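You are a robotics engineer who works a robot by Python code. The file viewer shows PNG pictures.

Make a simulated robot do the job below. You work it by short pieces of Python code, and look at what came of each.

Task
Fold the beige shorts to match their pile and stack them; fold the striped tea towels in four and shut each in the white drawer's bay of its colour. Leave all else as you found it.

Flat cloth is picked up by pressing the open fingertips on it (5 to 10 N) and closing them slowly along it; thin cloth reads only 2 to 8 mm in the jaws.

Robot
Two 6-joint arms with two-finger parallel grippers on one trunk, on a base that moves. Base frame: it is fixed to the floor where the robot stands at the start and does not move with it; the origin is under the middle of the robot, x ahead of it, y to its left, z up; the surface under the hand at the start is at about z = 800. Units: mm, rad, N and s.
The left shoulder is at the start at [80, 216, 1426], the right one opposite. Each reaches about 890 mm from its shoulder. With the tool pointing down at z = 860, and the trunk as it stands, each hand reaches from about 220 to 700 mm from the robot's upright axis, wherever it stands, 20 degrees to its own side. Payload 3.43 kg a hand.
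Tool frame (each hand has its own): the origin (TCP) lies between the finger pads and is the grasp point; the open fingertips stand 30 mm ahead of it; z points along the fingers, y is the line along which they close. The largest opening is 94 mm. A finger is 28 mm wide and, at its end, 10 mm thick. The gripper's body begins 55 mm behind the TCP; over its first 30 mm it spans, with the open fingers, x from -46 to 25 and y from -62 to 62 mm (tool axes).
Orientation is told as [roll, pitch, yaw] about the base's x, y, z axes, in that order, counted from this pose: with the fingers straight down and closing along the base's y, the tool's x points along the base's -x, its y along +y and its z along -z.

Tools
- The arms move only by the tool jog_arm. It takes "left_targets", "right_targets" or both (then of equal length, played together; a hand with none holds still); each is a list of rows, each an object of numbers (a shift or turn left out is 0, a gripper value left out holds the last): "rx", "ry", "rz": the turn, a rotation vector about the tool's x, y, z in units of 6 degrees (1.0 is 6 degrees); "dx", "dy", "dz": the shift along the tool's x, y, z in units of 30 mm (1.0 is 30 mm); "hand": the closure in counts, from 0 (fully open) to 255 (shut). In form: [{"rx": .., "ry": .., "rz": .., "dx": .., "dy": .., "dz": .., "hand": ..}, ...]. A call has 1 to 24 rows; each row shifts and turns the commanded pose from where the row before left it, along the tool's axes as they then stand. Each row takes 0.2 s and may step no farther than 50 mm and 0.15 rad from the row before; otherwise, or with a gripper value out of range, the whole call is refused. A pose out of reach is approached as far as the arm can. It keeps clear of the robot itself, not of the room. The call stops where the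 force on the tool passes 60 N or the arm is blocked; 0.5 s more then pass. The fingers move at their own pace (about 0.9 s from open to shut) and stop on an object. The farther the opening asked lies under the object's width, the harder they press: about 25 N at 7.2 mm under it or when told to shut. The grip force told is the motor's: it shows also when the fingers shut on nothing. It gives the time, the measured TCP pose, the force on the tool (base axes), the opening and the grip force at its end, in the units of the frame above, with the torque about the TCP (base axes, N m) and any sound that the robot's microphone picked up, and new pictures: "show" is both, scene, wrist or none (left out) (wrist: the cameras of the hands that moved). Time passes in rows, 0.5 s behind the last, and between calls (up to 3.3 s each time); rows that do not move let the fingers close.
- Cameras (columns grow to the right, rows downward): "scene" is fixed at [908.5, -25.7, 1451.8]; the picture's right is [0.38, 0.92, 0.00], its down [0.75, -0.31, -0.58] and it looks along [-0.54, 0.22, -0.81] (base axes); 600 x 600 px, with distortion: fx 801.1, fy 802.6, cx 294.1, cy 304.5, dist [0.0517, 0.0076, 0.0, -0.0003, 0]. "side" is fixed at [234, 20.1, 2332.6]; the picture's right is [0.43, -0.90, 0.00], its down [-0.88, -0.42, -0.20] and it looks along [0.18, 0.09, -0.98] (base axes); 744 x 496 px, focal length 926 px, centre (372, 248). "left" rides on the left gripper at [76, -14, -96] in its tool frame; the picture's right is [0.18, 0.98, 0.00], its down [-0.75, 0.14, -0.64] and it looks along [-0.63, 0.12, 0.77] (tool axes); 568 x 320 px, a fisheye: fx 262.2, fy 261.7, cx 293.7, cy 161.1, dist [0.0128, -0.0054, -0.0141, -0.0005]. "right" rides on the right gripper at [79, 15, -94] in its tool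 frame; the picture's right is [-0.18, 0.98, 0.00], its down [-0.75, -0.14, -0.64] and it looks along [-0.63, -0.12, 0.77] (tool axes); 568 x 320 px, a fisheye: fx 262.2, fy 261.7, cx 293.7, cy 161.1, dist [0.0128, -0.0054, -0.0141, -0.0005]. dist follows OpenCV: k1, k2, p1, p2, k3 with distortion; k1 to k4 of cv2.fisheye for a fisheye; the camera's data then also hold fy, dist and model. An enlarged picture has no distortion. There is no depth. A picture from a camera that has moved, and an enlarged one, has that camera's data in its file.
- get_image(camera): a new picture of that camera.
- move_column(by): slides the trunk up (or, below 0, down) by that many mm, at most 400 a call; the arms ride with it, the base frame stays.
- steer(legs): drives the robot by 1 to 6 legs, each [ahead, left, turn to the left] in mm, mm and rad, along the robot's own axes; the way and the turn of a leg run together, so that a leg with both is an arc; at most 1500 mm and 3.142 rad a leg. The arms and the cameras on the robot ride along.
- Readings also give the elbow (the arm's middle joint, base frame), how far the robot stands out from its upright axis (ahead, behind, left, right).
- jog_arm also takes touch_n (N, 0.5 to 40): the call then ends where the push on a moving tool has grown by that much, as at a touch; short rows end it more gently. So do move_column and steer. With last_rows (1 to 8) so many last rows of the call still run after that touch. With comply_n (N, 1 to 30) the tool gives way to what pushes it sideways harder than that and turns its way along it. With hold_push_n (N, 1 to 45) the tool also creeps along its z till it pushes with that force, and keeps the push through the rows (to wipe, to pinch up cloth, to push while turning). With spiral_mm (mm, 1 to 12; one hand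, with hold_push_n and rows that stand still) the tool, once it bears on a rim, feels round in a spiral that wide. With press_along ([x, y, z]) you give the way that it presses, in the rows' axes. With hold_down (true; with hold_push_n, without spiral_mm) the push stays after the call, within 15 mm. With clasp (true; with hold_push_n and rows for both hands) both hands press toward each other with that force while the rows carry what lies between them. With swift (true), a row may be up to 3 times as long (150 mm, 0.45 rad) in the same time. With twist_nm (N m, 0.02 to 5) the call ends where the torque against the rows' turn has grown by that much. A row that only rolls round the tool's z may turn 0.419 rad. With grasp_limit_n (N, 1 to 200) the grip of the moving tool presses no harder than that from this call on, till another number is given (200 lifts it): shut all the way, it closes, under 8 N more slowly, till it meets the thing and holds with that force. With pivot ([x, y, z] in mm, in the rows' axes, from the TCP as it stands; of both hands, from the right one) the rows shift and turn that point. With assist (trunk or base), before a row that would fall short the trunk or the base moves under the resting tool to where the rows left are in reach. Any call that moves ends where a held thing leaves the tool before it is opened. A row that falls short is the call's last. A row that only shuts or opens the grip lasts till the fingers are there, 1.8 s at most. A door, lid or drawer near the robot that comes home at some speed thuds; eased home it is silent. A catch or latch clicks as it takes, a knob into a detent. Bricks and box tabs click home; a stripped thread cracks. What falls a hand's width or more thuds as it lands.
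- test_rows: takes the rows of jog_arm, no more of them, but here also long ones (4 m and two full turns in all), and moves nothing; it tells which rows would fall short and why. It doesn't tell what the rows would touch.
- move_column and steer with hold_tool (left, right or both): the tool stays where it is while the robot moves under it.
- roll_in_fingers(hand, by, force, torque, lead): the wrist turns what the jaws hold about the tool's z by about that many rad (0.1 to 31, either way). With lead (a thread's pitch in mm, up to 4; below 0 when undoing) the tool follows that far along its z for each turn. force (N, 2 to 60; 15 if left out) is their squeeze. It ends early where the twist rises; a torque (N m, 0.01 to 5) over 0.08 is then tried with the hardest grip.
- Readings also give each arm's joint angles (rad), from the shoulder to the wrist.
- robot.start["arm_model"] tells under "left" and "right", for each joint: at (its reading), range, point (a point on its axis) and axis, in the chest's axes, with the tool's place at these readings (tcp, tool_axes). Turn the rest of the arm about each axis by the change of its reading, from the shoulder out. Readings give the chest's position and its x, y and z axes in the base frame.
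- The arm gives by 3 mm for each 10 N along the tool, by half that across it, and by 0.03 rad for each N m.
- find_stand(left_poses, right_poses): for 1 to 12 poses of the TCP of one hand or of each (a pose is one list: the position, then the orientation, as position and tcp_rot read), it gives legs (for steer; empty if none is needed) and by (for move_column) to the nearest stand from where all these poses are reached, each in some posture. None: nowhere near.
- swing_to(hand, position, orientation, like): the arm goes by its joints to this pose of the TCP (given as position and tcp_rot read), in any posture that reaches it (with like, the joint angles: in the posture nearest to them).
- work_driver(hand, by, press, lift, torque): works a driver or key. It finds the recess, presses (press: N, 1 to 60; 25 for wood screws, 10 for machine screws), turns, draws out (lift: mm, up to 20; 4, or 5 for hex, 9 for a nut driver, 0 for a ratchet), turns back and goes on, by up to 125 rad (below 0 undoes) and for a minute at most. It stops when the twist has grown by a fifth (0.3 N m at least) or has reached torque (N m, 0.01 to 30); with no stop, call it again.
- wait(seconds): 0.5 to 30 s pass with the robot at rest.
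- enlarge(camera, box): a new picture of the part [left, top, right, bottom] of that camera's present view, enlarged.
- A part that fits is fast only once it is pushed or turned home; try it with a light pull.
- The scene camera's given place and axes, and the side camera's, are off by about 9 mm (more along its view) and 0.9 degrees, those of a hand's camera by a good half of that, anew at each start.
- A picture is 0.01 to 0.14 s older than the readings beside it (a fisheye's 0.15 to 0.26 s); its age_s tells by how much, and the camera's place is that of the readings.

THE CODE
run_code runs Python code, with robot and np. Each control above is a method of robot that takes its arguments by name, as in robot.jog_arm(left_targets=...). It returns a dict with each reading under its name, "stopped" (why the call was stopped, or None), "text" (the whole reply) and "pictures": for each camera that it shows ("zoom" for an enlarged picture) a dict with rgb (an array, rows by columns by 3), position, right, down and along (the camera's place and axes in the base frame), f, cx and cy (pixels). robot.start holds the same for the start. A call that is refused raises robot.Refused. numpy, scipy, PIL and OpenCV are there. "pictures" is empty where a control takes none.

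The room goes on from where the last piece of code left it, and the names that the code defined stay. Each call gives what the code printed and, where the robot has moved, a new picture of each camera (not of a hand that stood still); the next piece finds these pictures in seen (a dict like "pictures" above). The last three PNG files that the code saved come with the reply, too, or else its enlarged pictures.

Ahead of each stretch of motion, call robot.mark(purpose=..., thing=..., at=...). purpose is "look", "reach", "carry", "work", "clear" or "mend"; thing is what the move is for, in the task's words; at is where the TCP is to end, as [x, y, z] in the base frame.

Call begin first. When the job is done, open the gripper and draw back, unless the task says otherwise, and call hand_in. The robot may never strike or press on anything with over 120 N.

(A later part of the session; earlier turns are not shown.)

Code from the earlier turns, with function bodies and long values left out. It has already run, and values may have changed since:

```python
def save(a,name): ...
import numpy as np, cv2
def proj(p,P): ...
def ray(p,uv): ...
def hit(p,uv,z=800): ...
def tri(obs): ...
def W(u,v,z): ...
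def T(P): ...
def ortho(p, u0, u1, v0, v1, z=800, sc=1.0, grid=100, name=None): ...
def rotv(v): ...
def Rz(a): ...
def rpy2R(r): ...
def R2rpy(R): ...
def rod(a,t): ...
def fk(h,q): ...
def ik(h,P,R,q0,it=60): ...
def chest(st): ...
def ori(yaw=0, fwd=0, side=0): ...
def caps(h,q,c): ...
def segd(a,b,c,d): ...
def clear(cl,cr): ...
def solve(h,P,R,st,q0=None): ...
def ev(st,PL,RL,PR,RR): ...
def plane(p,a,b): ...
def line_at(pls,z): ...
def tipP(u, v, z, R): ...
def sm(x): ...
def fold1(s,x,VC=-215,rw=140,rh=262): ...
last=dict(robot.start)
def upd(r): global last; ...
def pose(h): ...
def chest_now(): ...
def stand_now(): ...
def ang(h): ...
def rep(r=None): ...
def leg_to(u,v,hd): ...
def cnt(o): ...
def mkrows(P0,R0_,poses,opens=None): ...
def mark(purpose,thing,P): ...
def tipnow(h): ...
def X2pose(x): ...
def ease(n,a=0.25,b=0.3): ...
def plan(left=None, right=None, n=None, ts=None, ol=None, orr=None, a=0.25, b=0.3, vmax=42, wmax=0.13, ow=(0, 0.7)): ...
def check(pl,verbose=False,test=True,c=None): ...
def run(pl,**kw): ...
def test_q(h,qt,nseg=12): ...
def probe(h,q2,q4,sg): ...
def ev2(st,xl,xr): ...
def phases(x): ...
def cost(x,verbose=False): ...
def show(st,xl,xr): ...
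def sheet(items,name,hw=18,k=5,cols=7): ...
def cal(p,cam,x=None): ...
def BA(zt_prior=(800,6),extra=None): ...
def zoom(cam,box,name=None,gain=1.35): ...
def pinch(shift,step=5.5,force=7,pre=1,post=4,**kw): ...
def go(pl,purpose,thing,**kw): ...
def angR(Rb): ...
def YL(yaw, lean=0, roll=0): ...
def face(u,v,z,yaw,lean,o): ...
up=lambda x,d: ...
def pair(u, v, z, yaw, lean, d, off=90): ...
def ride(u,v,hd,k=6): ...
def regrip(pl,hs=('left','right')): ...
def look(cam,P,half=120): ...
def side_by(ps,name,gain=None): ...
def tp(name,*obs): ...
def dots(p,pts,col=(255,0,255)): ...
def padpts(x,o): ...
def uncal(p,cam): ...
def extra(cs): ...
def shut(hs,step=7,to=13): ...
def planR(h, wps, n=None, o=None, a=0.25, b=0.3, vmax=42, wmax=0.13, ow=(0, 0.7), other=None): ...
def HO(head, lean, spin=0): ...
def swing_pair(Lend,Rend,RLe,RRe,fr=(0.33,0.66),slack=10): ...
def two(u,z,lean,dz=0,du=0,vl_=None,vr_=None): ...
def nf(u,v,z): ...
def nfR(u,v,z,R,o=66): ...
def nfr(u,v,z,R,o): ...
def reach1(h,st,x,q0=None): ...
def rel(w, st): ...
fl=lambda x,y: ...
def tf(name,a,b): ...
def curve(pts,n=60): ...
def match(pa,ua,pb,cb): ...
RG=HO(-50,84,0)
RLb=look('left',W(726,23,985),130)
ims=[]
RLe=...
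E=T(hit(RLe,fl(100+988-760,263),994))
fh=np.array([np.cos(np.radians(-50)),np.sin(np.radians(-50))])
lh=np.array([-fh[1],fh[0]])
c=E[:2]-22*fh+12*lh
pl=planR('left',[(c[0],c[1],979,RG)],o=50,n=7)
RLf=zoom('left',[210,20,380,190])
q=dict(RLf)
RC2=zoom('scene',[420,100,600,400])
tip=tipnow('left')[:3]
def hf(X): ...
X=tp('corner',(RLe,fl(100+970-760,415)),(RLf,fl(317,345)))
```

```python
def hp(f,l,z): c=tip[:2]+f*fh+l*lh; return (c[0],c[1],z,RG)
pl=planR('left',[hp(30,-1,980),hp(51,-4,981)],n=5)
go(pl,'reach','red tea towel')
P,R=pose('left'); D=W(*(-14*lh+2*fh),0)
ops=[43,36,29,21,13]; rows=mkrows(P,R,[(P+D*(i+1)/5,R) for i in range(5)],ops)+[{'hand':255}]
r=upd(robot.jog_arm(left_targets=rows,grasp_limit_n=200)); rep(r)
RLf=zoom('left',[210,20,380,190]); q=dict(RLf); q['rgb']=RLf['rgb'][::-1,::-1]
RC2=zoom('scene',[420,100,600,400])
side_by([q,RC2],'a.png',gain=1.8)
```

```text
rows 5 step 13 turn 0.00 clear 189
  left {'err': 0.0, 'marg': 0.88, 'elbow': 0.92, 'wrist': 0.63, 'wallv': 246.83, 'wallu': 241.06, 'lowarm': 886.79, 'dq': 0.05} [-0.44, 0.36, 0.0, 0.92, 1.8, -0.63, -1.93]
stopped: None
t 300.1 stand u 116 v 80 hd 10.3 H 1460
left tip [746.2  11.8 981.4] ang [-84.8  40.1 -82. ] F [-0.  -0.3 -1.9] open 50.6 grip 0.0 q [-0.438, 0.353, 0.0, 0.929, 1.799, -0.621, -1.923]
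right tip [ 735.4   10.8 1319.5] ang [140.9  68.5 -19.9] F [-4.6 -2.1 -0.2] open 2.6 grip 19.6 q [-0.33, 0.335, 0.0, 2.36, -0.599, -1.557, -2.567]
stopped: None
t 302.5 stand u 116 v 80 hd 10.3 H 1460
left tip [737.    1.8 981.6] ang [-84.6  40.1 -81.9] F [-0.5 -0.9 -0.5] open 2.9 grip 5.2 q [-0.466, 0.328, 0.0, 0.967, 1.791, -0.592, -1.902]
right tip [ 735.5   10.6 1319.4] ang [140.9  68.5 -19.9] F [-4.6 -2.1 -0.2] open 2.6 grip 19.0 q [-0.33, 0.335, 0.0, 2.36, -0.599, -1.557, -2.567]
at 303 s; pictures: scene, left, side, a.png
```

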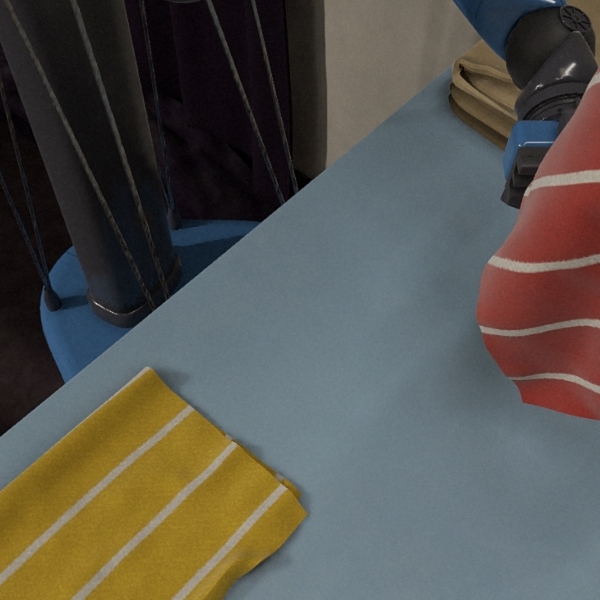

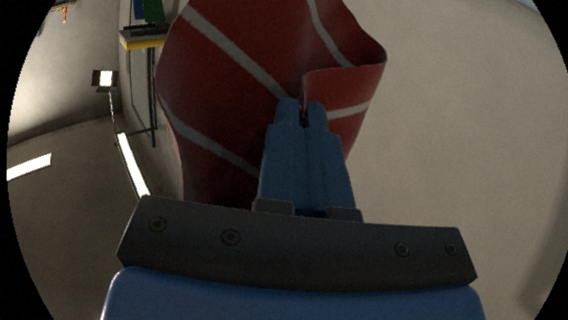

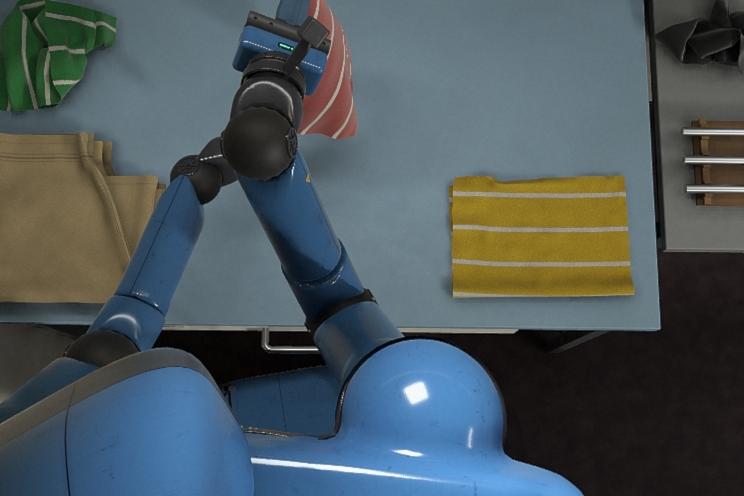

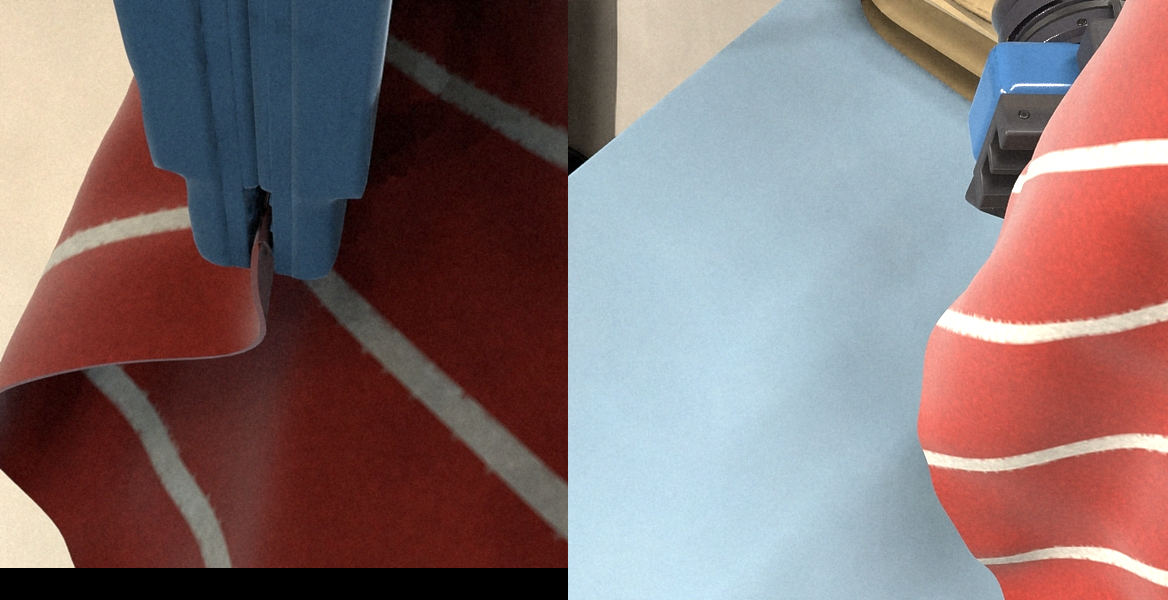

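```python
RG2=HO(-40,80,0)
def hp(f,l,z,R=RG): c=tip[:2]+f*fh+l*lh; return (c[0],c[1],z,R)
pl=planR('left',[hp(62,5,983,HO(-44,82,0)),hp(84,22,984,RG2)],n=10,o=15,ow=(0.35,0.55))
go(pl,'mend','red tea towel')
RLf=zoom('left',[210,20,380,190]); q=dict(RLf); q['rgb']=RLf['rgb'][::-1,::-1]
RC2=zoom('scene',[420,100,600,400])
side_by([q,RC2],'a.png',gain=1.8)
```

```text
rows 10 step 8 turn 0.02 clear 161
  left {'err': 0.02, 'marg': 0.85, 'elbow': 0.88, 'wrist': 0.37, 'wallv': 246.88, 'wallu': 201.67, 'lowarm': 890.24, 'dq': 0.03} [-0.51, 0.42, 0.0, 0.88, 1.78, -0.37, -1.86]
stopped: None
t 306.3 stand u 117 v 80 hd 10.3 H 1460
left tip [786.    3.1 983.8] ang [-78.6  48.9 -75. ] F [-1.   0.  -1.7] open 15.1 grip 0.1 q [-0.506, 0.421, 0.0, 0.881, 1.792, -0.377, -1.874]
right tip [ 735.5   10.5 1319.4] ang [140.9  68.5 -19.9] F [-4.5 -2.  -0.1] open 2.6 grip 18.6 q [-0.33, 0.335, 0.0, 2.36, -0.599, -1.557, -2.567]
at 307 s; pictures: scene, left, side, a.png
```

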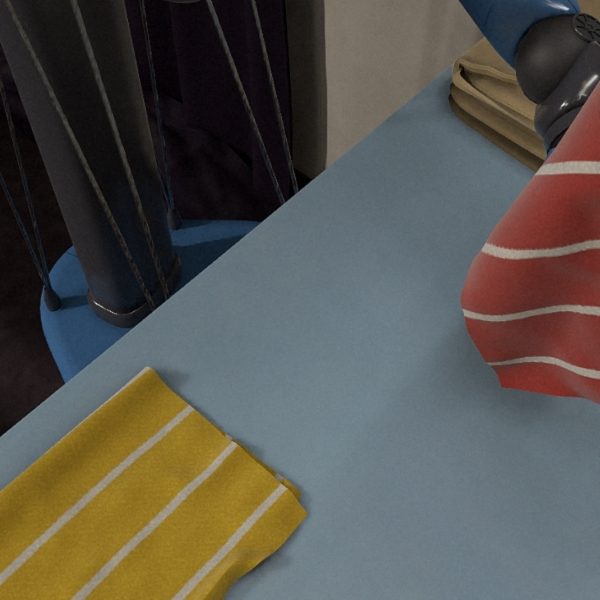

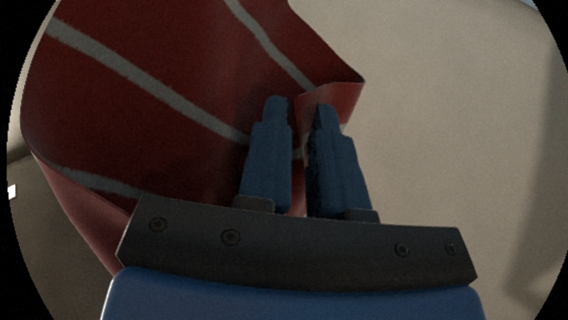

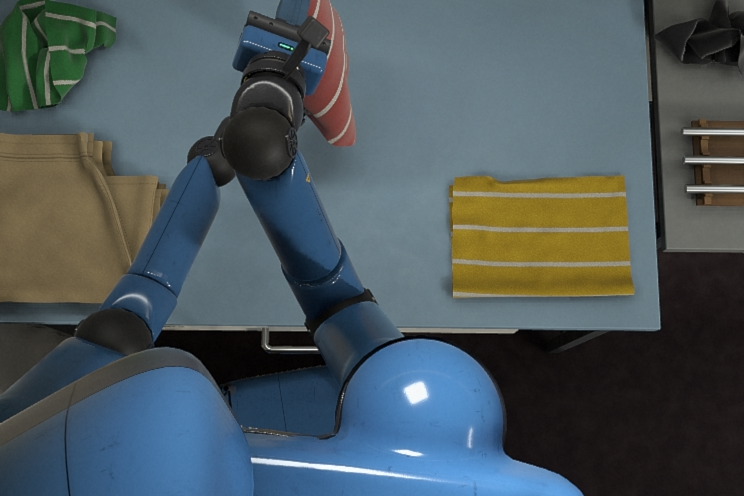

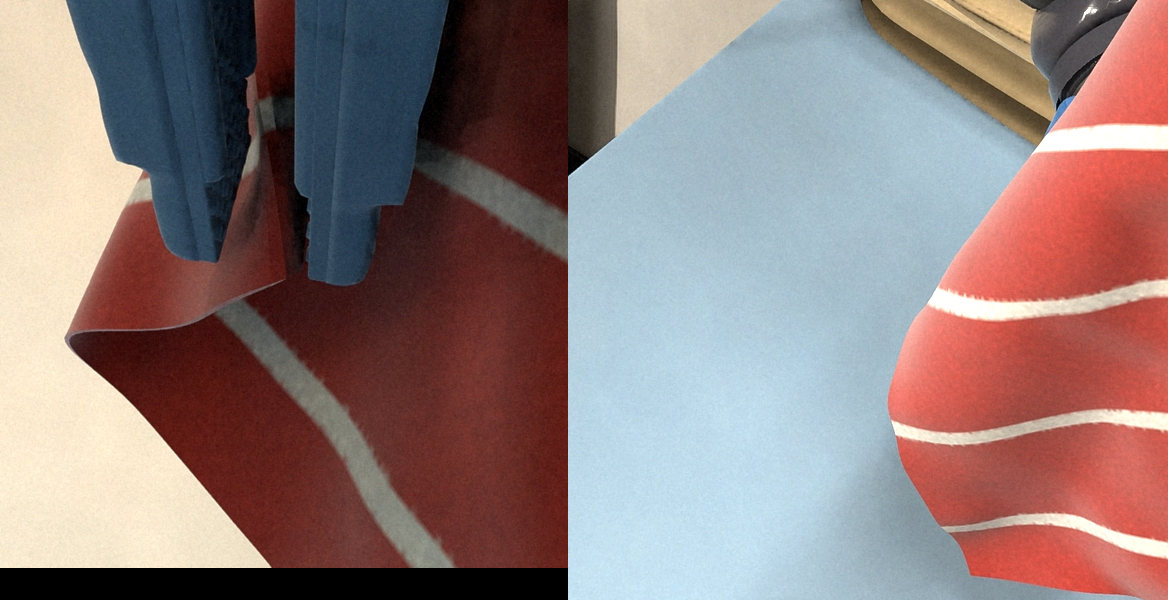

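```python
P,R=pose('left')
def tool(X): return (R.T@(X-P)-[0,0,30]).round(1)
for nm,uv,zs in [('corner',(285,280),(962,966,970)),('st7 crease',(263,115),(993,997,1001)),('st7 end',(293,108),(993,997,1001)),('bottom',(215,315),(962,966,970))]:
    print(nm,[tool(hit(RLf,fl(*uv),z)).tolist() for z in zs])
RLg=zoom('left',[270,80,340,170]); q=dict(RLg); q['rgb']=RLg['rgb'][::-1,::-1]; side_by([q],'a.png',gain=2.6)
```

```text
corner [[26.4, -7.1, -24.9], [20.1, -5.9, -11.6], [13.7, -4.6, 1.7]]
st7 crease [[-5.9, 2.9, -19.9], [-11.1, 4.1, -13.0], [-16.4, 5.4, -6.2]]
st7 end [[-5.2, -2.6, -24.0], [-10.4, -1.7, -17.4], [-15.6, -0.8, -10.8]]
bottom [[21.4, 6.5, 4.0], [14.4, 9.5, 21.1], [7.4, 12.6, 38.2]]
at 308 s; pictures: a.png
```

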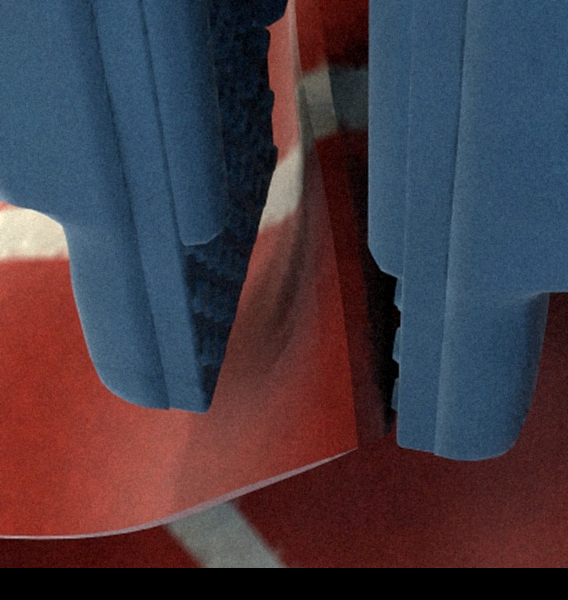

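```python
P,R=pose('left')
mark('mend','red tea towel',P+R@np.array([0,3,11]))
r=upd(robot.jog_arm(left_targets=mkrows(P,R,[(P+R@np.array([0,1.5,5.5]),R),(P+R@np.array([0,3,11]),R)],None)))
r=upd(robot.jog_arm(left_targets=[{'hand':255}])); rep(r)
RLg=zoom('left',[255,60,355,170]); q=dict(RLg); q['rgb']=RLg['rgb'][::-1,::-1]; side_by([q],'a.png',gain=2.6)
```

```text
stopped: None
t 310.6 stand u 116 v 80 hd 10.3 H 1460
left tip [797.   -1.5 981.8] ang [-78.6  48.9 -75. ] F [ 0.5 -0.2  0.4] open 2.4 grip 25.3 q [-0.508, 0.476, 0.0, 0.782, 1.897, -0.387, -1.988]
right tip [ 735.5   10.6 1319.4] ang [140.9  68.5 -19.9] F [-5.  -1.9  0.5] open 2.6 grip 19.3 q [-0.33, 0.335, 0.0, 2.36, -0.599, -1.557, -2.567]
at 311 s; pictures: scene, left, side, a.png
```

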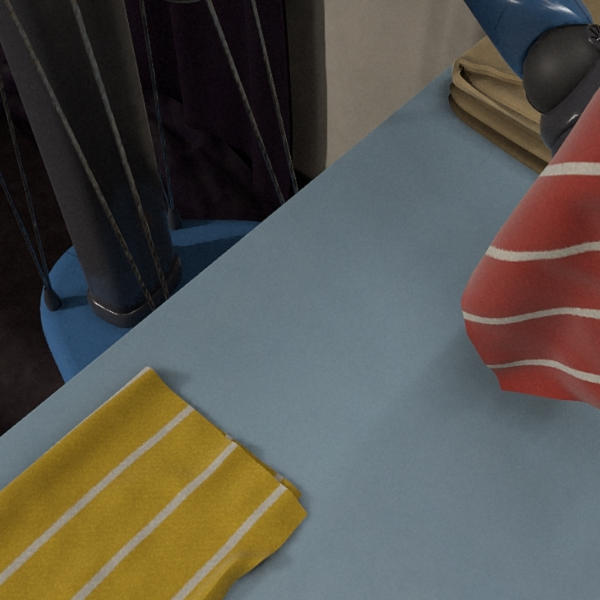

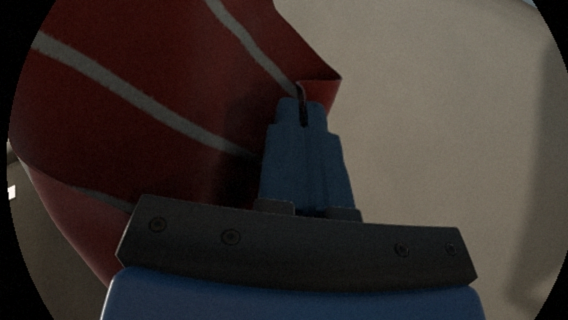

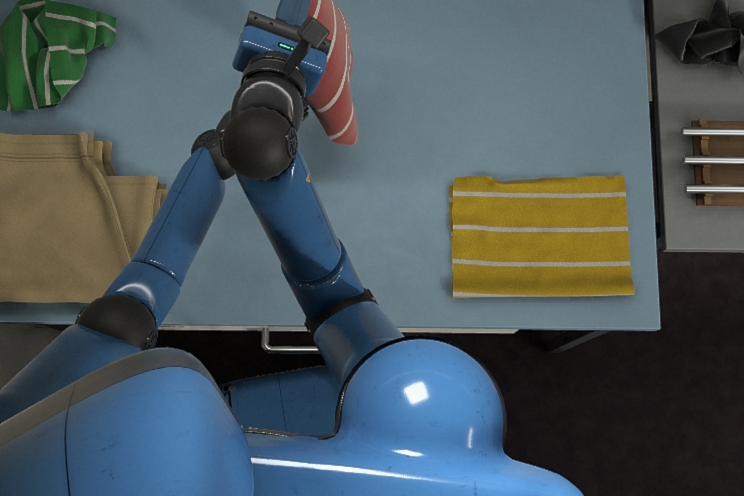

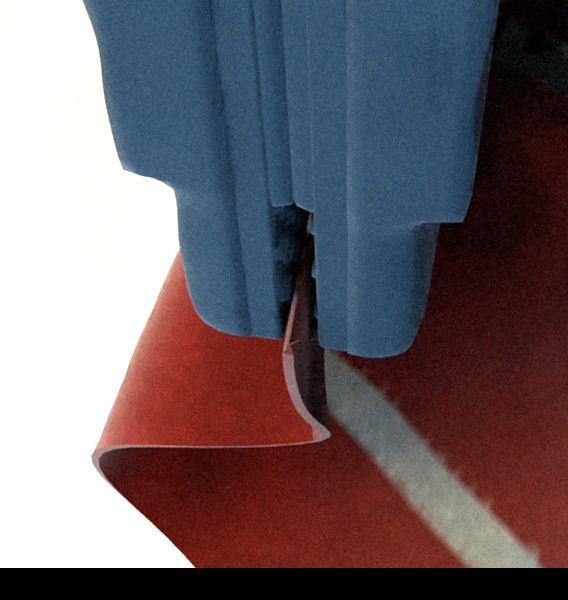

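```python
ST=(40,25,0,1460)
qs=np.array(last['right_joint angles'])
for P in [(650,-147,1125),(560,-147,985),(390,-147,950),(480,-147,900),(550,-147,818)]:
    out=[]
    for o_ in [(55,50,110),(70,45,95),(80,38,85),(60,38,95),(45,45,100)]:
        q,e,m,lo=reach1('right',ST,(*P,HO(*o_)),qs); out.append('%s e%.0f m%.2f q %.1f %.1f %.1f %.1f'%(o_,e,m,q[3],q[4],q[5],q[6]))
    print(P); print('   '+'\n   '.join(out))
ql=np.array([0,0.3,0,1.5,0,-1.3,-1.4])
for P in [(650,198,1125),(560,198,985),(390,198,950),(480,198,900),(550,198,818)]:
    out=[]
    for ln in (-8,10,25,40):
        q,e,m,lo=reach1('left',ST,(*P,HO(0,ln,-90)),ql); out.append('%s e%.0f m%.2f'%(ln,e,m))
    print(P,out)
```

```text
(650, -147, 1125)
   (55, 50, 110) e0 m0.19 q 1.8 0.8 -1.7 -2.8
   (70, 45, 95) e0 m0.13 q 1.7 0.8 -1.9 -2.7
   (80, 38, 85) e0 m-0.00 q 1.6 0.7 -2.0 -2.7
   (60, 38, 95) e0 m0.13 q 1.8 0.7 -1.9 -2.6
   (45, 45, 100) e0 m0.32 q 1.9 0.6 -1.7 -2.5
(560, -147, 985)
   (55, 50, 110) e0 m-0.11 q 1.8 0.8 -1.5 -3.1
   (70, 45, 95) e0 m0.00 q 1.7 0.8 -1.7 -3.0
   (80, 38, 85) e0 m0.09 q 1.7 0.7 -1.8 -2.9
   (60, 38, 95) e0 m0.21 q 1.8 0.6 -1.7 -2.8
   (45, 45, 100) e0 m0.29 q 1.9 0.7 -1.4 -2.7
(390, -147, 950)
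   (55, 50, 110) e0 m-0.40 q 2.1 0.9 -1.6 -3.4
   (70, 45, 95) e0 m-0.21 q 2.0 0.8 -1.8 -3.2
   (80, 38, 85) e0 m-0.07 q 2.0 0.7 -1.9 -3.1
   (60, 38, 95) e0 m-0.01 q 2.2 0.7 -1.6 -3.0
   (45, 45, 100) e0 m-0.02 q 2.2 0.7 -1.4 -3.0
(480, -147, 900)
   (55, 50, 110) e0 m-0.37 q 1.7 0.9 -1.4 -3.4
   (70, 45, 95) e0 m-0.21 q 1.7 0.8 -1.6 -3.2
   (80, 38, 85) e0 m-0.09 q 1.7 0.7 -1.7 -3.1
   (60, 38, 95) e0 m0.02 q 1.8 0.6 -1.5 -3.0
   (45, 45, 100) e0 m0.05 q 1.9 0.7 -1.2 -3.0
(550, -147, 818)
   (55, 50, 110) e0 m-0.54 q 1.2 0.9 -1.1 -3.5
   (70, 45, 95) e0 m-0.39 q 1.1 0.8 -1.3 -3.4
   (80, 38, 85) e0 m-0.25 q 1.1 0.7 -1.4 -3.3
   (60, 38, 95) e0 m-0.11 q 1.3 0.7 -1.2 -3.1
   (45, 45, 100) e0 m-0.09 q 1.4 0.8 -1.0 -3.1
(650, 198, 1125) ['-8 e0 m-0.26', '10 e0 m-0.11', '25 e0 m0.10', '40 e0 m0.39']
(560, 198, 985) ['-8 e0 m-0.08', '10 e0 m0.15', '25 e0 m0.44', '40 e0 m0.51']
(390, 198, 950) ['-8 e0 m-0.09', '10 e0 m0.25', '25 e0 m0.26', '40 e0 m0.29']
(480, 198, 900) ['-8 e0 m0.09', '10 e0 m0.38', '25 e0 m0.59', '40 e0 m0.58']
(550, 198, 818) ['-8 e0 m0.43', '10 e0 m0.67', '25 e0 m0.96', '40 e0 m0.99']
at 311 s; pictures: none, as the robot has not moved
```

```python
Le=rel((650,196,1135,HO(-10,38,-78)),ST); Re=rel((650,-146,1135,HO(48,46,92)),ST); print(np.round(Le[:3]),np.round(Re[:3]))
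L,Rr=swing_pair(Le[:3],Re[:3],Le[3],Re[3],fr=(0.25,0.5,0.75),slack=8)
pl=planR('left',L,other=('right',Rr,None),n=24,a=0.3,b=0.35)
for a_,b_ in list(zip(pl['poses']['left'],pl['poses']['right']))[::2]:
    A=T(a_[0]+30*a_[1][:,2]); B=T(b_[0]+30*b_[1][:,2]); print(A.round(0),B.round(0),np.linalg.norm(A-B).round(0),'cam',T(a_[0]+a_[1]@np.array([78,-14,-98])).round(0))
check(pl)
```

```text
[ 686.  357. 1135.] [ 747.   20. 1135.]
[796.   1. 982.] [ 735.   11. 1319.] 343.0 cam [681.  81. 927.]
[792.  21. 982.] [ 735.   10. 1318.] 341.0 cam [676. 105. 934.]
[784.  56. 984.] [ 735.    7. 1314.] 337.0 cam [668. 146. 948.]
[773. 100. 987.] [ 734.    3. 1306.] 335.0 cam [658. 196. 967.]
[761. 146. 997.] [ 736.   -7. 1293.] 334.0 cam [647. 245. 991.]
[ 748.  191. 1013.] [ 740.  -17. 1274.] 334.0 cam [ 635.  291. 1021.]
[ 735.  233. 1033.] [ 743.  -20. 1251.] 333.0 cam [ 624.  331. 1055.]
[ 721.  271. 1062.] [ 746.  -18. 1219.] 330.0 cam [ 611.  367. 1100.]
[ 708.  305. 1090.] [ 748.  -14. 1187.] 336.0 cam [ 600.  395. 1143.]
[ 697.  330. 1111.] [ 749.   -3. 1163.] 341.0 cam [ 592.  414. 1178.]
[ 690.  348. 1126.] [ 748.   11. 1145.] 342.0 cam [ 586.  425. 1203.]
[ 687.  356. 1134.] [ 747.   19. 1136.] 342.0 cam [ 584.  429. 1216.]
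rows 24 step 25 turn 0.07 clear 155
  left {'err': 0.05, 'marg': 0.31, 'elbow': 0.8, 'wrist': 0.39, 'wallv': 147.35, 'wallu': 191.87, 'lowarm': 899.48, 'dq': 0.22} [-0.05, 0.28, 0.0, 2.07, 0.08, -1.69, -1.45]
  right {'err': 0.04, 'marg': 0.15, 'elbow': 1.91, 'wrist': 1.56, 'wallv': 506.09, 'wallu': 216.15, 'lowarm': 1077.82, 'dq': 0.08} [0.19, 0.33, 0.0, 1.91, 0.67, -1.71, -2.35]
  test: every row is in reach
at 312 s; pictures: scene, side
```

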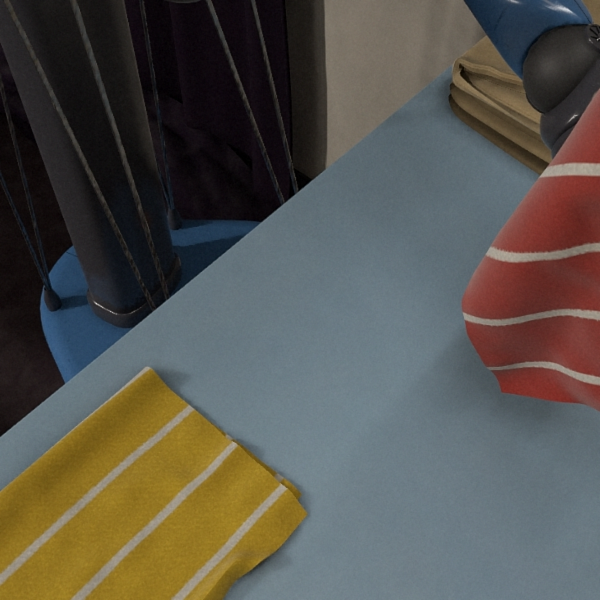

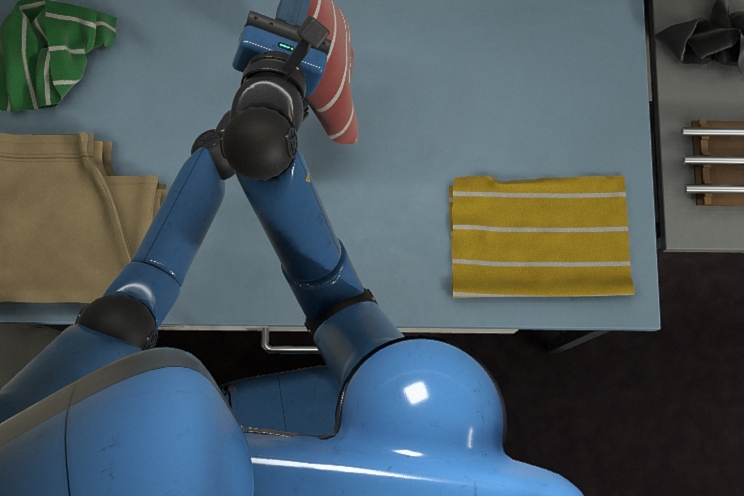

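```python
ST=(40,10,0,1460)
lg=ride(*ST[:3])
mark('carry','red tea towel',W(636,-170,1319))
r=upd(robot.steer(legs=[lg])); r=upd(robot.wait(seconds=0.5)); rep(r)
Le=(650,196,1135,HO(-10,38,-78)); Re=(650,-146,1135,HO(48,46,92))
L,Rr=swing_pair(Le[:3],Re[:3],Le[3],Re[3],fr=(0.25,0.5,0.75),slack=8)
pl=planR('left',L,other=('right',Rr,None),n=24,a=0.3,b=0.35)
for a_,b_ in list(zip(pl['poses']['left'],pl['poses']['right']))[::3]:
    A=T(a_[0]+30*a_[1][:,2]); B=T(b_[0]+30*b_[1][:,2]); print(A.round(0),B.round(0),np.linalg.norm(A-B).round(0),'cam',T(a_[0]+a_[1]@np.array([78,-14,-98])).round(0))
check(pl)
```

```text
[105.  67.   9.] [783. -34. 982.] 261 206 [ 721.  -20. 1320.] 534 270
[92. 55.  7.] [767. -67. 982.] 274 221 [ 706.  -51. 1320.] 562 285
[80. 43.  5.] [751. -99. 982.] 288 237 [ 690.  -81. 1320.] 589 301
[67. 32.  3.] [ 733. -130.  982.] 301 254 [ 673. -111. 1320.] 616 318
[54. 21.  2.] [ 715. -161.  982.] 314 272 [ 656. -140. 1320.] 639 335
[40. 10.  0.] [ 695. -191.  982.] 327 291 [ 637. -168. 1320.] 661 354
stopped: None
t 314.0 stand u 40 v 9 hd 0.1 H 1460
left tip [ 695.4 -190.3  982.7] ang [-82.   39.1 -77.4] F [ 0.5  2.4 -1.7] open 2.4 grip 24.6 q [-0.508, 0.473, 0.0, 0.787, 1.89, -0.386, -1.979]
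right tip [ 636.9 -168.3 1320.5] ang [118.1  63.2 -40.8] F [-6.5 -0.9  1.1] open 2.6 grip 19.1 q [-0.333, 0.337, 0.0, 2.358, -0.607, -1.557, -2.564]
[ 695. -188.  983.] [ 637. -168. 1320.] 343.0 cam [596. -89. 928.]
[ 694. -150.  984.] [ 636. -169. 1317.] 339.0 cam [595. -44. 941.]
[690. -83. 988.] [ 634. -172. 1306.] 335.0 cam [593.  31. 967.]
[ 684.  -10. 1005.] [ 635. -185. 1285.] 334.0 cam [ 590.  107. 1005.]
[ 676.   57. 1033.] [ 638. -192. 1252.] 334.0 cam [ 584.  174. 1055.]
[ 666.  119. 1076.] [ 644. -187. 1204.] 332.0 cam [ 575.  230. 1121.]
[ 657.  165. 1111.] [ 648. -171. 1164.] 341.0 cam [ 568.  267. 1177.]
[ 651.  191. 1131.] [ 650. -151. 1140.] 342.0 cam [ 563.  283. 1211.]
rows 24 step 25 turn 0.07 clear 155
  left {'err': 0.03, 'marg': 0.31, 'elbow': 0.8, 'wrist': 0.38, 'wallv': 290.95, 'wallu': 291.14, 'lowarm': 900.36, 'dq': 0.22} [-0.01, 0.28, 0.0, 2.07, 0.1, -1.69, -1.48]
  right {'err': 0.04, 'marg': 0.15, 'elbow': 1.92, 'wrist': 1.56, 'wallv': 660.96, 'wallu': 334.22, 'lowarm': 1076.82, 'dq': 0.08} [0.16, 0.33, 0.0, 1.92, 0.65, -1.7, -2.33]
  test: every row is in reach
at 314 s; pictures: scene, right, left, side
```

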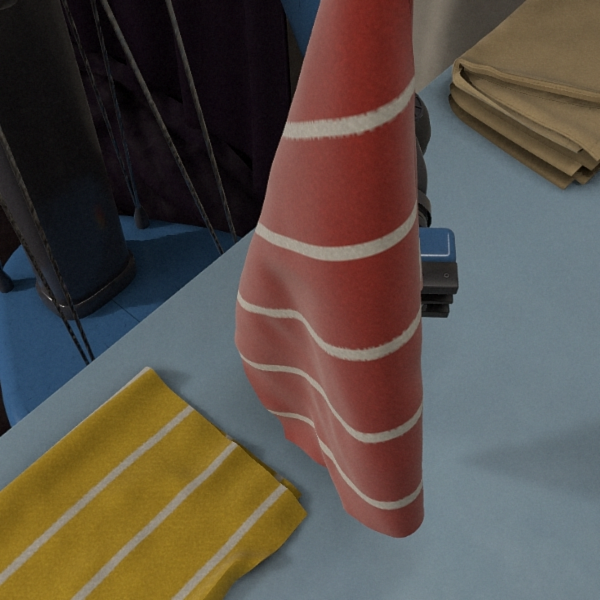

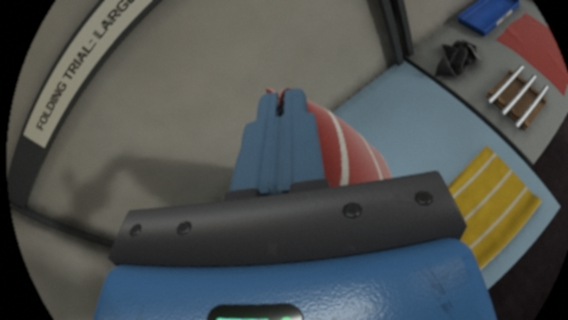

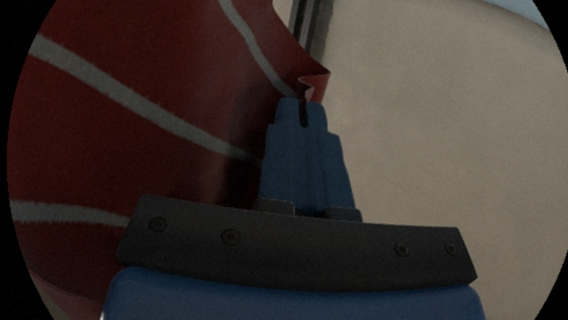

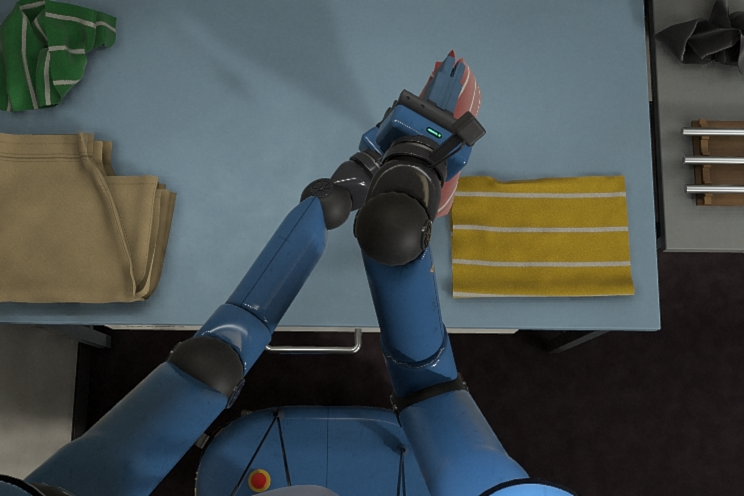

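```python
go(pl,'work','red tea towel',at='left')
r=upd(robot.wait(seconds=0.5))
a=zoom('scene',[250,0,600,450]); l=zoom('left',[200,20,420,240]); rr=zoom('right',[170,10,390,230])
side_by([a],'a.png'); side_by([l,rr],'b.png')
```

```text
rows 24 step 25 turn 0.07 clear 155
  left {'err': 0.03, 'marg': 0.31, 'elbow': 0.8, 'wrist': 0.38, 'wallv': 290.95, 'wallu': 291.14, 'lowarm': 900.36, 'dq': 0.22} [-0.01, 0.28, 0.0, 2.07, 0.1, -1.69, -1.48]
  right {'err': 0.04, 'marg': 0.15, 'elbow': 1.92, 'wrist': 1.56, 'wallv': 660.96, 'wallu': 334.22, 'lowarm': 1076.82, 'dq': 0.08} [0.16, 0.33, 0.0, 1.92, 0.65, -1.7, -2.33]
stopped: None
t 323.6 stand u 41 v 10 hd 0.1 H 1460
left tip [ 650.5  196.6 1134.2] ang [-90.7  37.1  -7.7] F [-0.8  0.8 -0.6] open 2.4 grip 24.9 q [-0.012, 0.283, 0.0, 2.068, 0.101, -1.698, -1.482]
right tip [ 650.9 -145.2 1134.7] ang [150.1  28.6  37.7] F [-4.2 -1.2  0.9] open 2.6 grip 18.9 q [0.159, 0.326, 0.0, 1.92, 0.656, -1.702, -2.328]
at 325 s; pictures: scene, right, left, side, a.png, b.png
```

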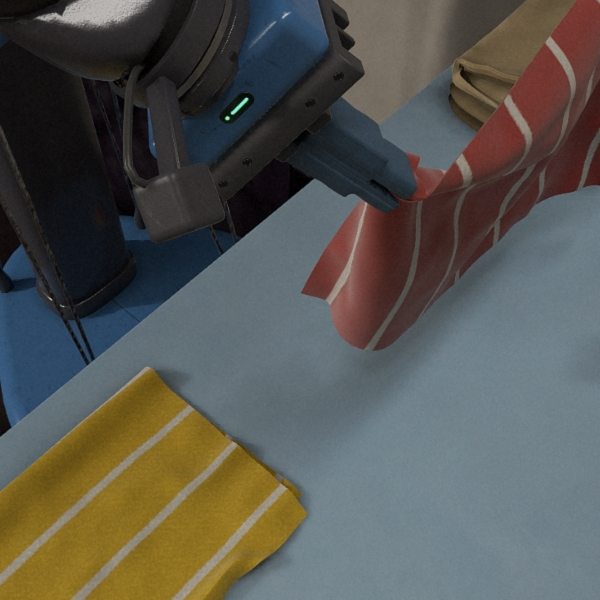

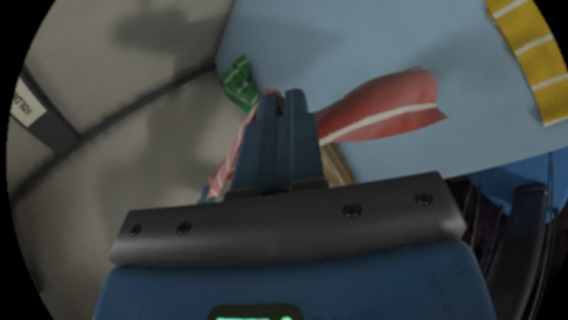

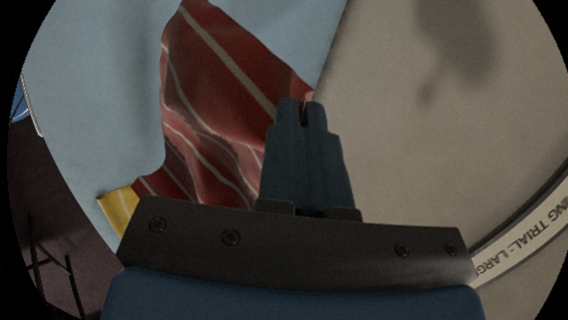

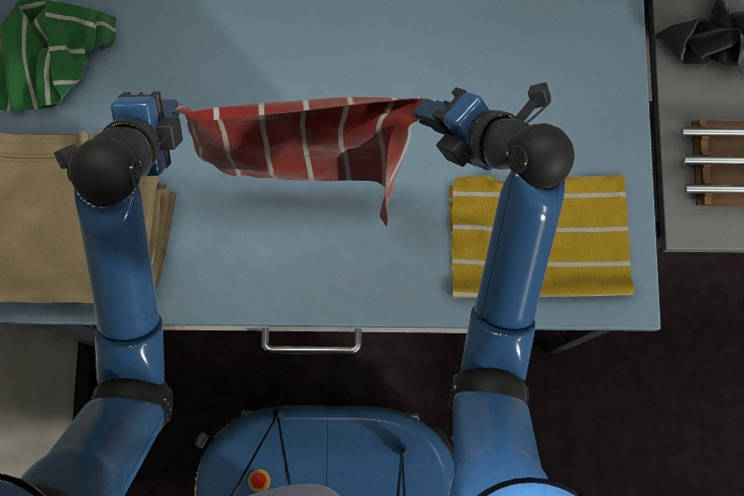

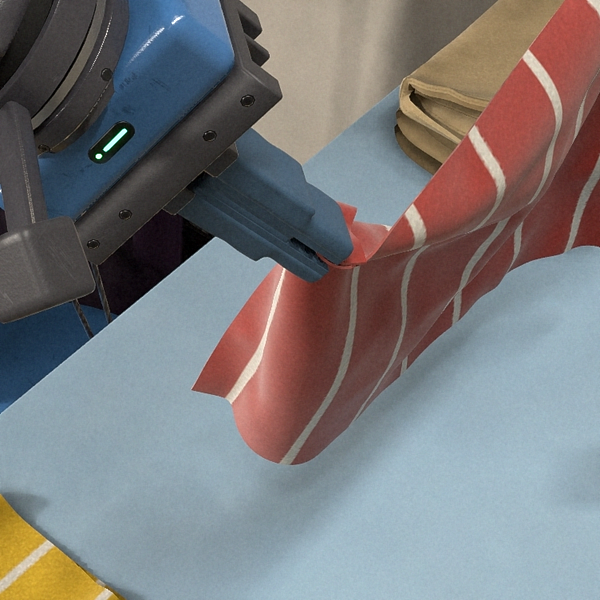

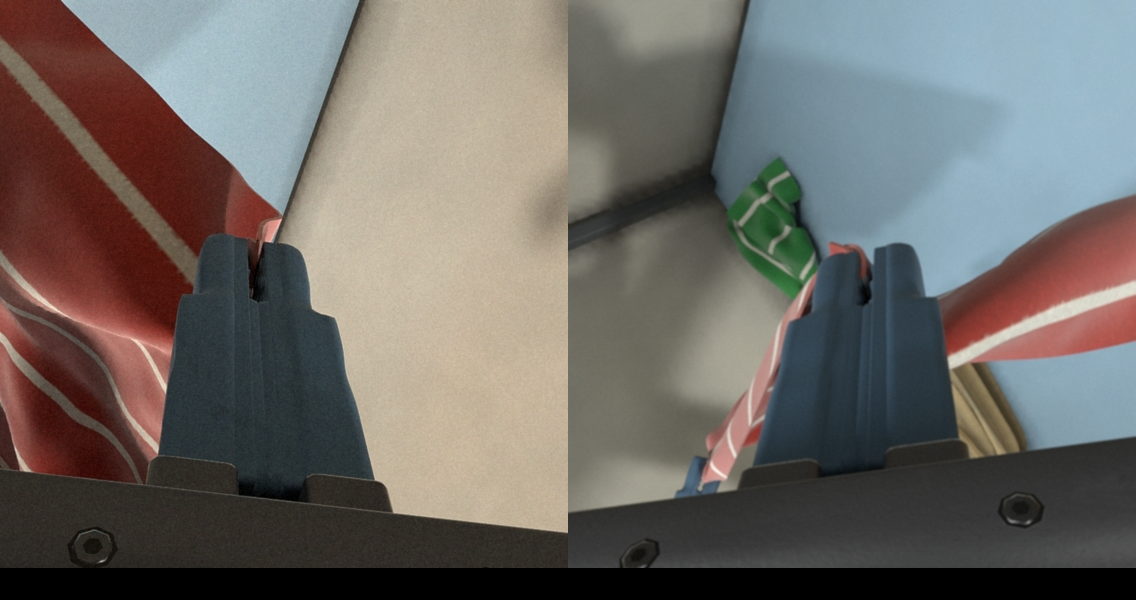

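```python
RS=zoom('side',[150,60,450,260]); RC=zoom('scene',[280,100,600,380])
side_by([RS,RC],'a.png')
for h in ('left','right'): print(h,proj(RS,W(*tipnow(h)[:3])).round(0))
```

```text
left [ 41. 116.]
right [673. 123.]
at 325 s; pictures: a.png
```

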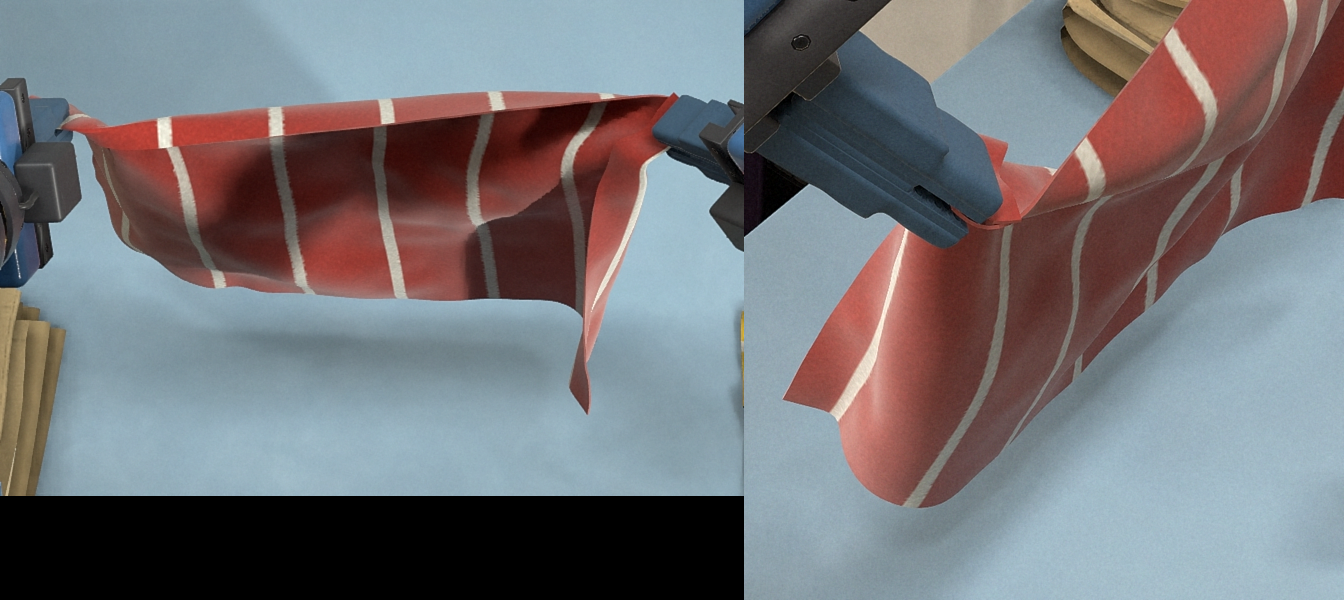

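```python
L=[(745,125,1135,HO(-10,42,-78)),(790,95,1115,HO(-10,42,-78)),(765,120,1070,HO(-10,38,-78)),(700,175,1030,HO(-8,34,-80)),(620,200,992,HO(-5,30,-84))]
Rr=[(745,-222,1125,HO(48,48,105)),(790,-253,1092,HO(48,48,112)),(765,-228,1043,HO(50,46,110)),(700,-173,1008,HO(52,44,102)),(620,-149,985,HO(55,42,92))]
pl=planR('left',L,other=('right',Rr,None),n=24,a=0.2,b=0.2)
for a_,b_ in list(zip(pl['poses']['left'],pl['poses']['right']))[::2]:
    A=T(a_[0]+30*a_[1][:,2]); B=T(b_[0]+30*b_[1][:,2]); print(A.round(0),B.round(0),np.linalg.norm(A-B).round(0))
check(pl)
```

```text
[ 653.  194. 1134.] [ 654. -148. 1135.] 342.0
[ 674.  178. 1135.] [ 674. -165. 1134.] 343.0
[ 705.  154. 1135.] [ 705. -191. 1131.] 345.0
[ 737.  131. 1135.] [ 737. -216. 1127.] 347.0
[ 773.  106. 1129.] [ 773. -241. 1113.] 348.0
[ 789.   96. 1110.] [ 789. -252. 1085.] 349.0
[ 770.  115. 1076.] [ 770. -233. 1049.] 349.0
[ 745.  140. 1054.] [ 745. -208. 1028.] 349.0
[ 715.  166. 1038.] [ 715. -182. 1014.] 349.0
[ 681.  183. 1020.] [ 681. -165. 1001.] 349.0
[ 646.  195. 1004.] [ 646. -154.  991.] 349.0
[623. 200. 993.] [ 623. -149.  986.] 349.0
rows 24 step 26 turn 0.05 clear 296
  left {'err': 0.02, 'marg': 0.32, 'elbow': 1.48, 'wrist': 1.32, 'wallv': 292.67, 'wallu': 197.79, 'lowarm': 1028.56, 'dq': 0.1} [-0.04, 0.11, 0.0, 1.87, 0.02, -1.45, -1.51]
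  right {'err': 0.02, 'marg': -0.08, 'elbow': 1.1, 'wrist': 1.41, 'wallv': 732.86, 'wallu': 186.09, 'lowarm': 1001.68, 'dq': 0.13} [0.18, 0.17, 0.0, 1.67, 0.65, -1.5, -2.67]
  test: right hand would fall short: row 11 (row 11: joint 6 at its end (1 is at the shoulder); short by 15.0 mm and 0.035 rad; another posture of the arm reaches the last pose; with assist the robot looks for a place from which the rows are in reach)
at 325 s; pictures: scene, side
```

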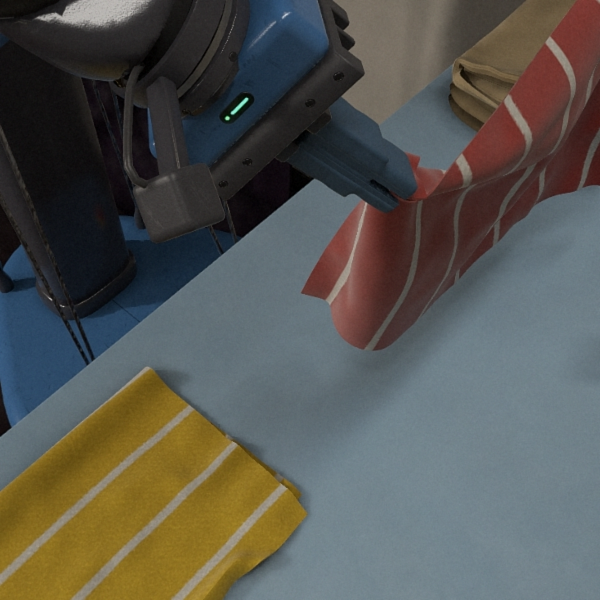

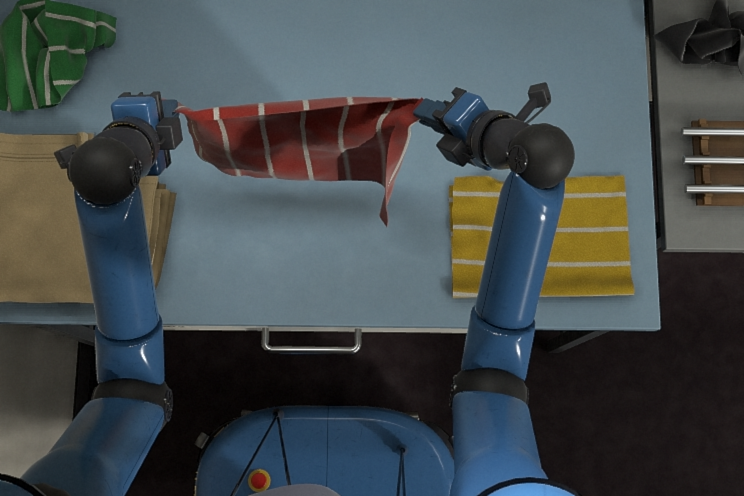

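```python
Rr=[(745,-222,1125,HO(46,48,99)),(790,-253,1092,HO(45,48,101)),(765,-228,1043,HO(48,46,100)),(700,-173,1008,HO(52,44,97)),(620,-149,985,HO(55,42,92))]
pl=planR('left',L,other=('right',Rr,None),n=24,a=0.2,b=0.2)
go(pl,'work','red tea towel',at='left')
RS=zoom('side',[150,0,520,260]); RC=zoom('scene',[250,100,600,600])
side_by([RS,RC],'a.png')
```

```text
rows 24 step 25 turn 0.03 clear 296
  left {'err': 0.02, 'marg': 0.32, 'elbow': 1.48, 'wrist': 1.32, 'wallv': 292.67, 'wallu': 197.79, 'lowarm': 1028.56, 'dq': 0.1} [-0.04, 0.11, 0.0, 1.87, 0.02, -1.45, -1.51]
  right {'err': 0.02, 'marg': 0.15, 'elbow': 1.15, 'wrist': 1.39, 'wallv': 732.85, 'wallu': 195.81, 'lowarm': 1001.68, 'dq': 0.12} [0.18, 0.17, 0.0, 1.67, 0.65, -1.5, -2.67]
stopped: None
t 329.8 stand u 41 v 10 hd 0.1 H 1460
left tip [619.8 199.1 991.8] ang [-89.9  30.   -2.9] F [-1.8  1.7 -0.6] open 2.4 grip 24.8 q [-0.044, 0.108, 0.0, 1.868, 0.024, -1.452, -1.51]
right tip [ 620.3 -148.9  985.1] ang [154.6  22.7  36.5] F [-5.   0.6  1.6] open 2.6 grip 19.2 q [0.176, 0.175, 0.0, 1.67, 0.654, -1.497, -2.672]
at 330 s; pictures: scene, right, left, side, a.png
```

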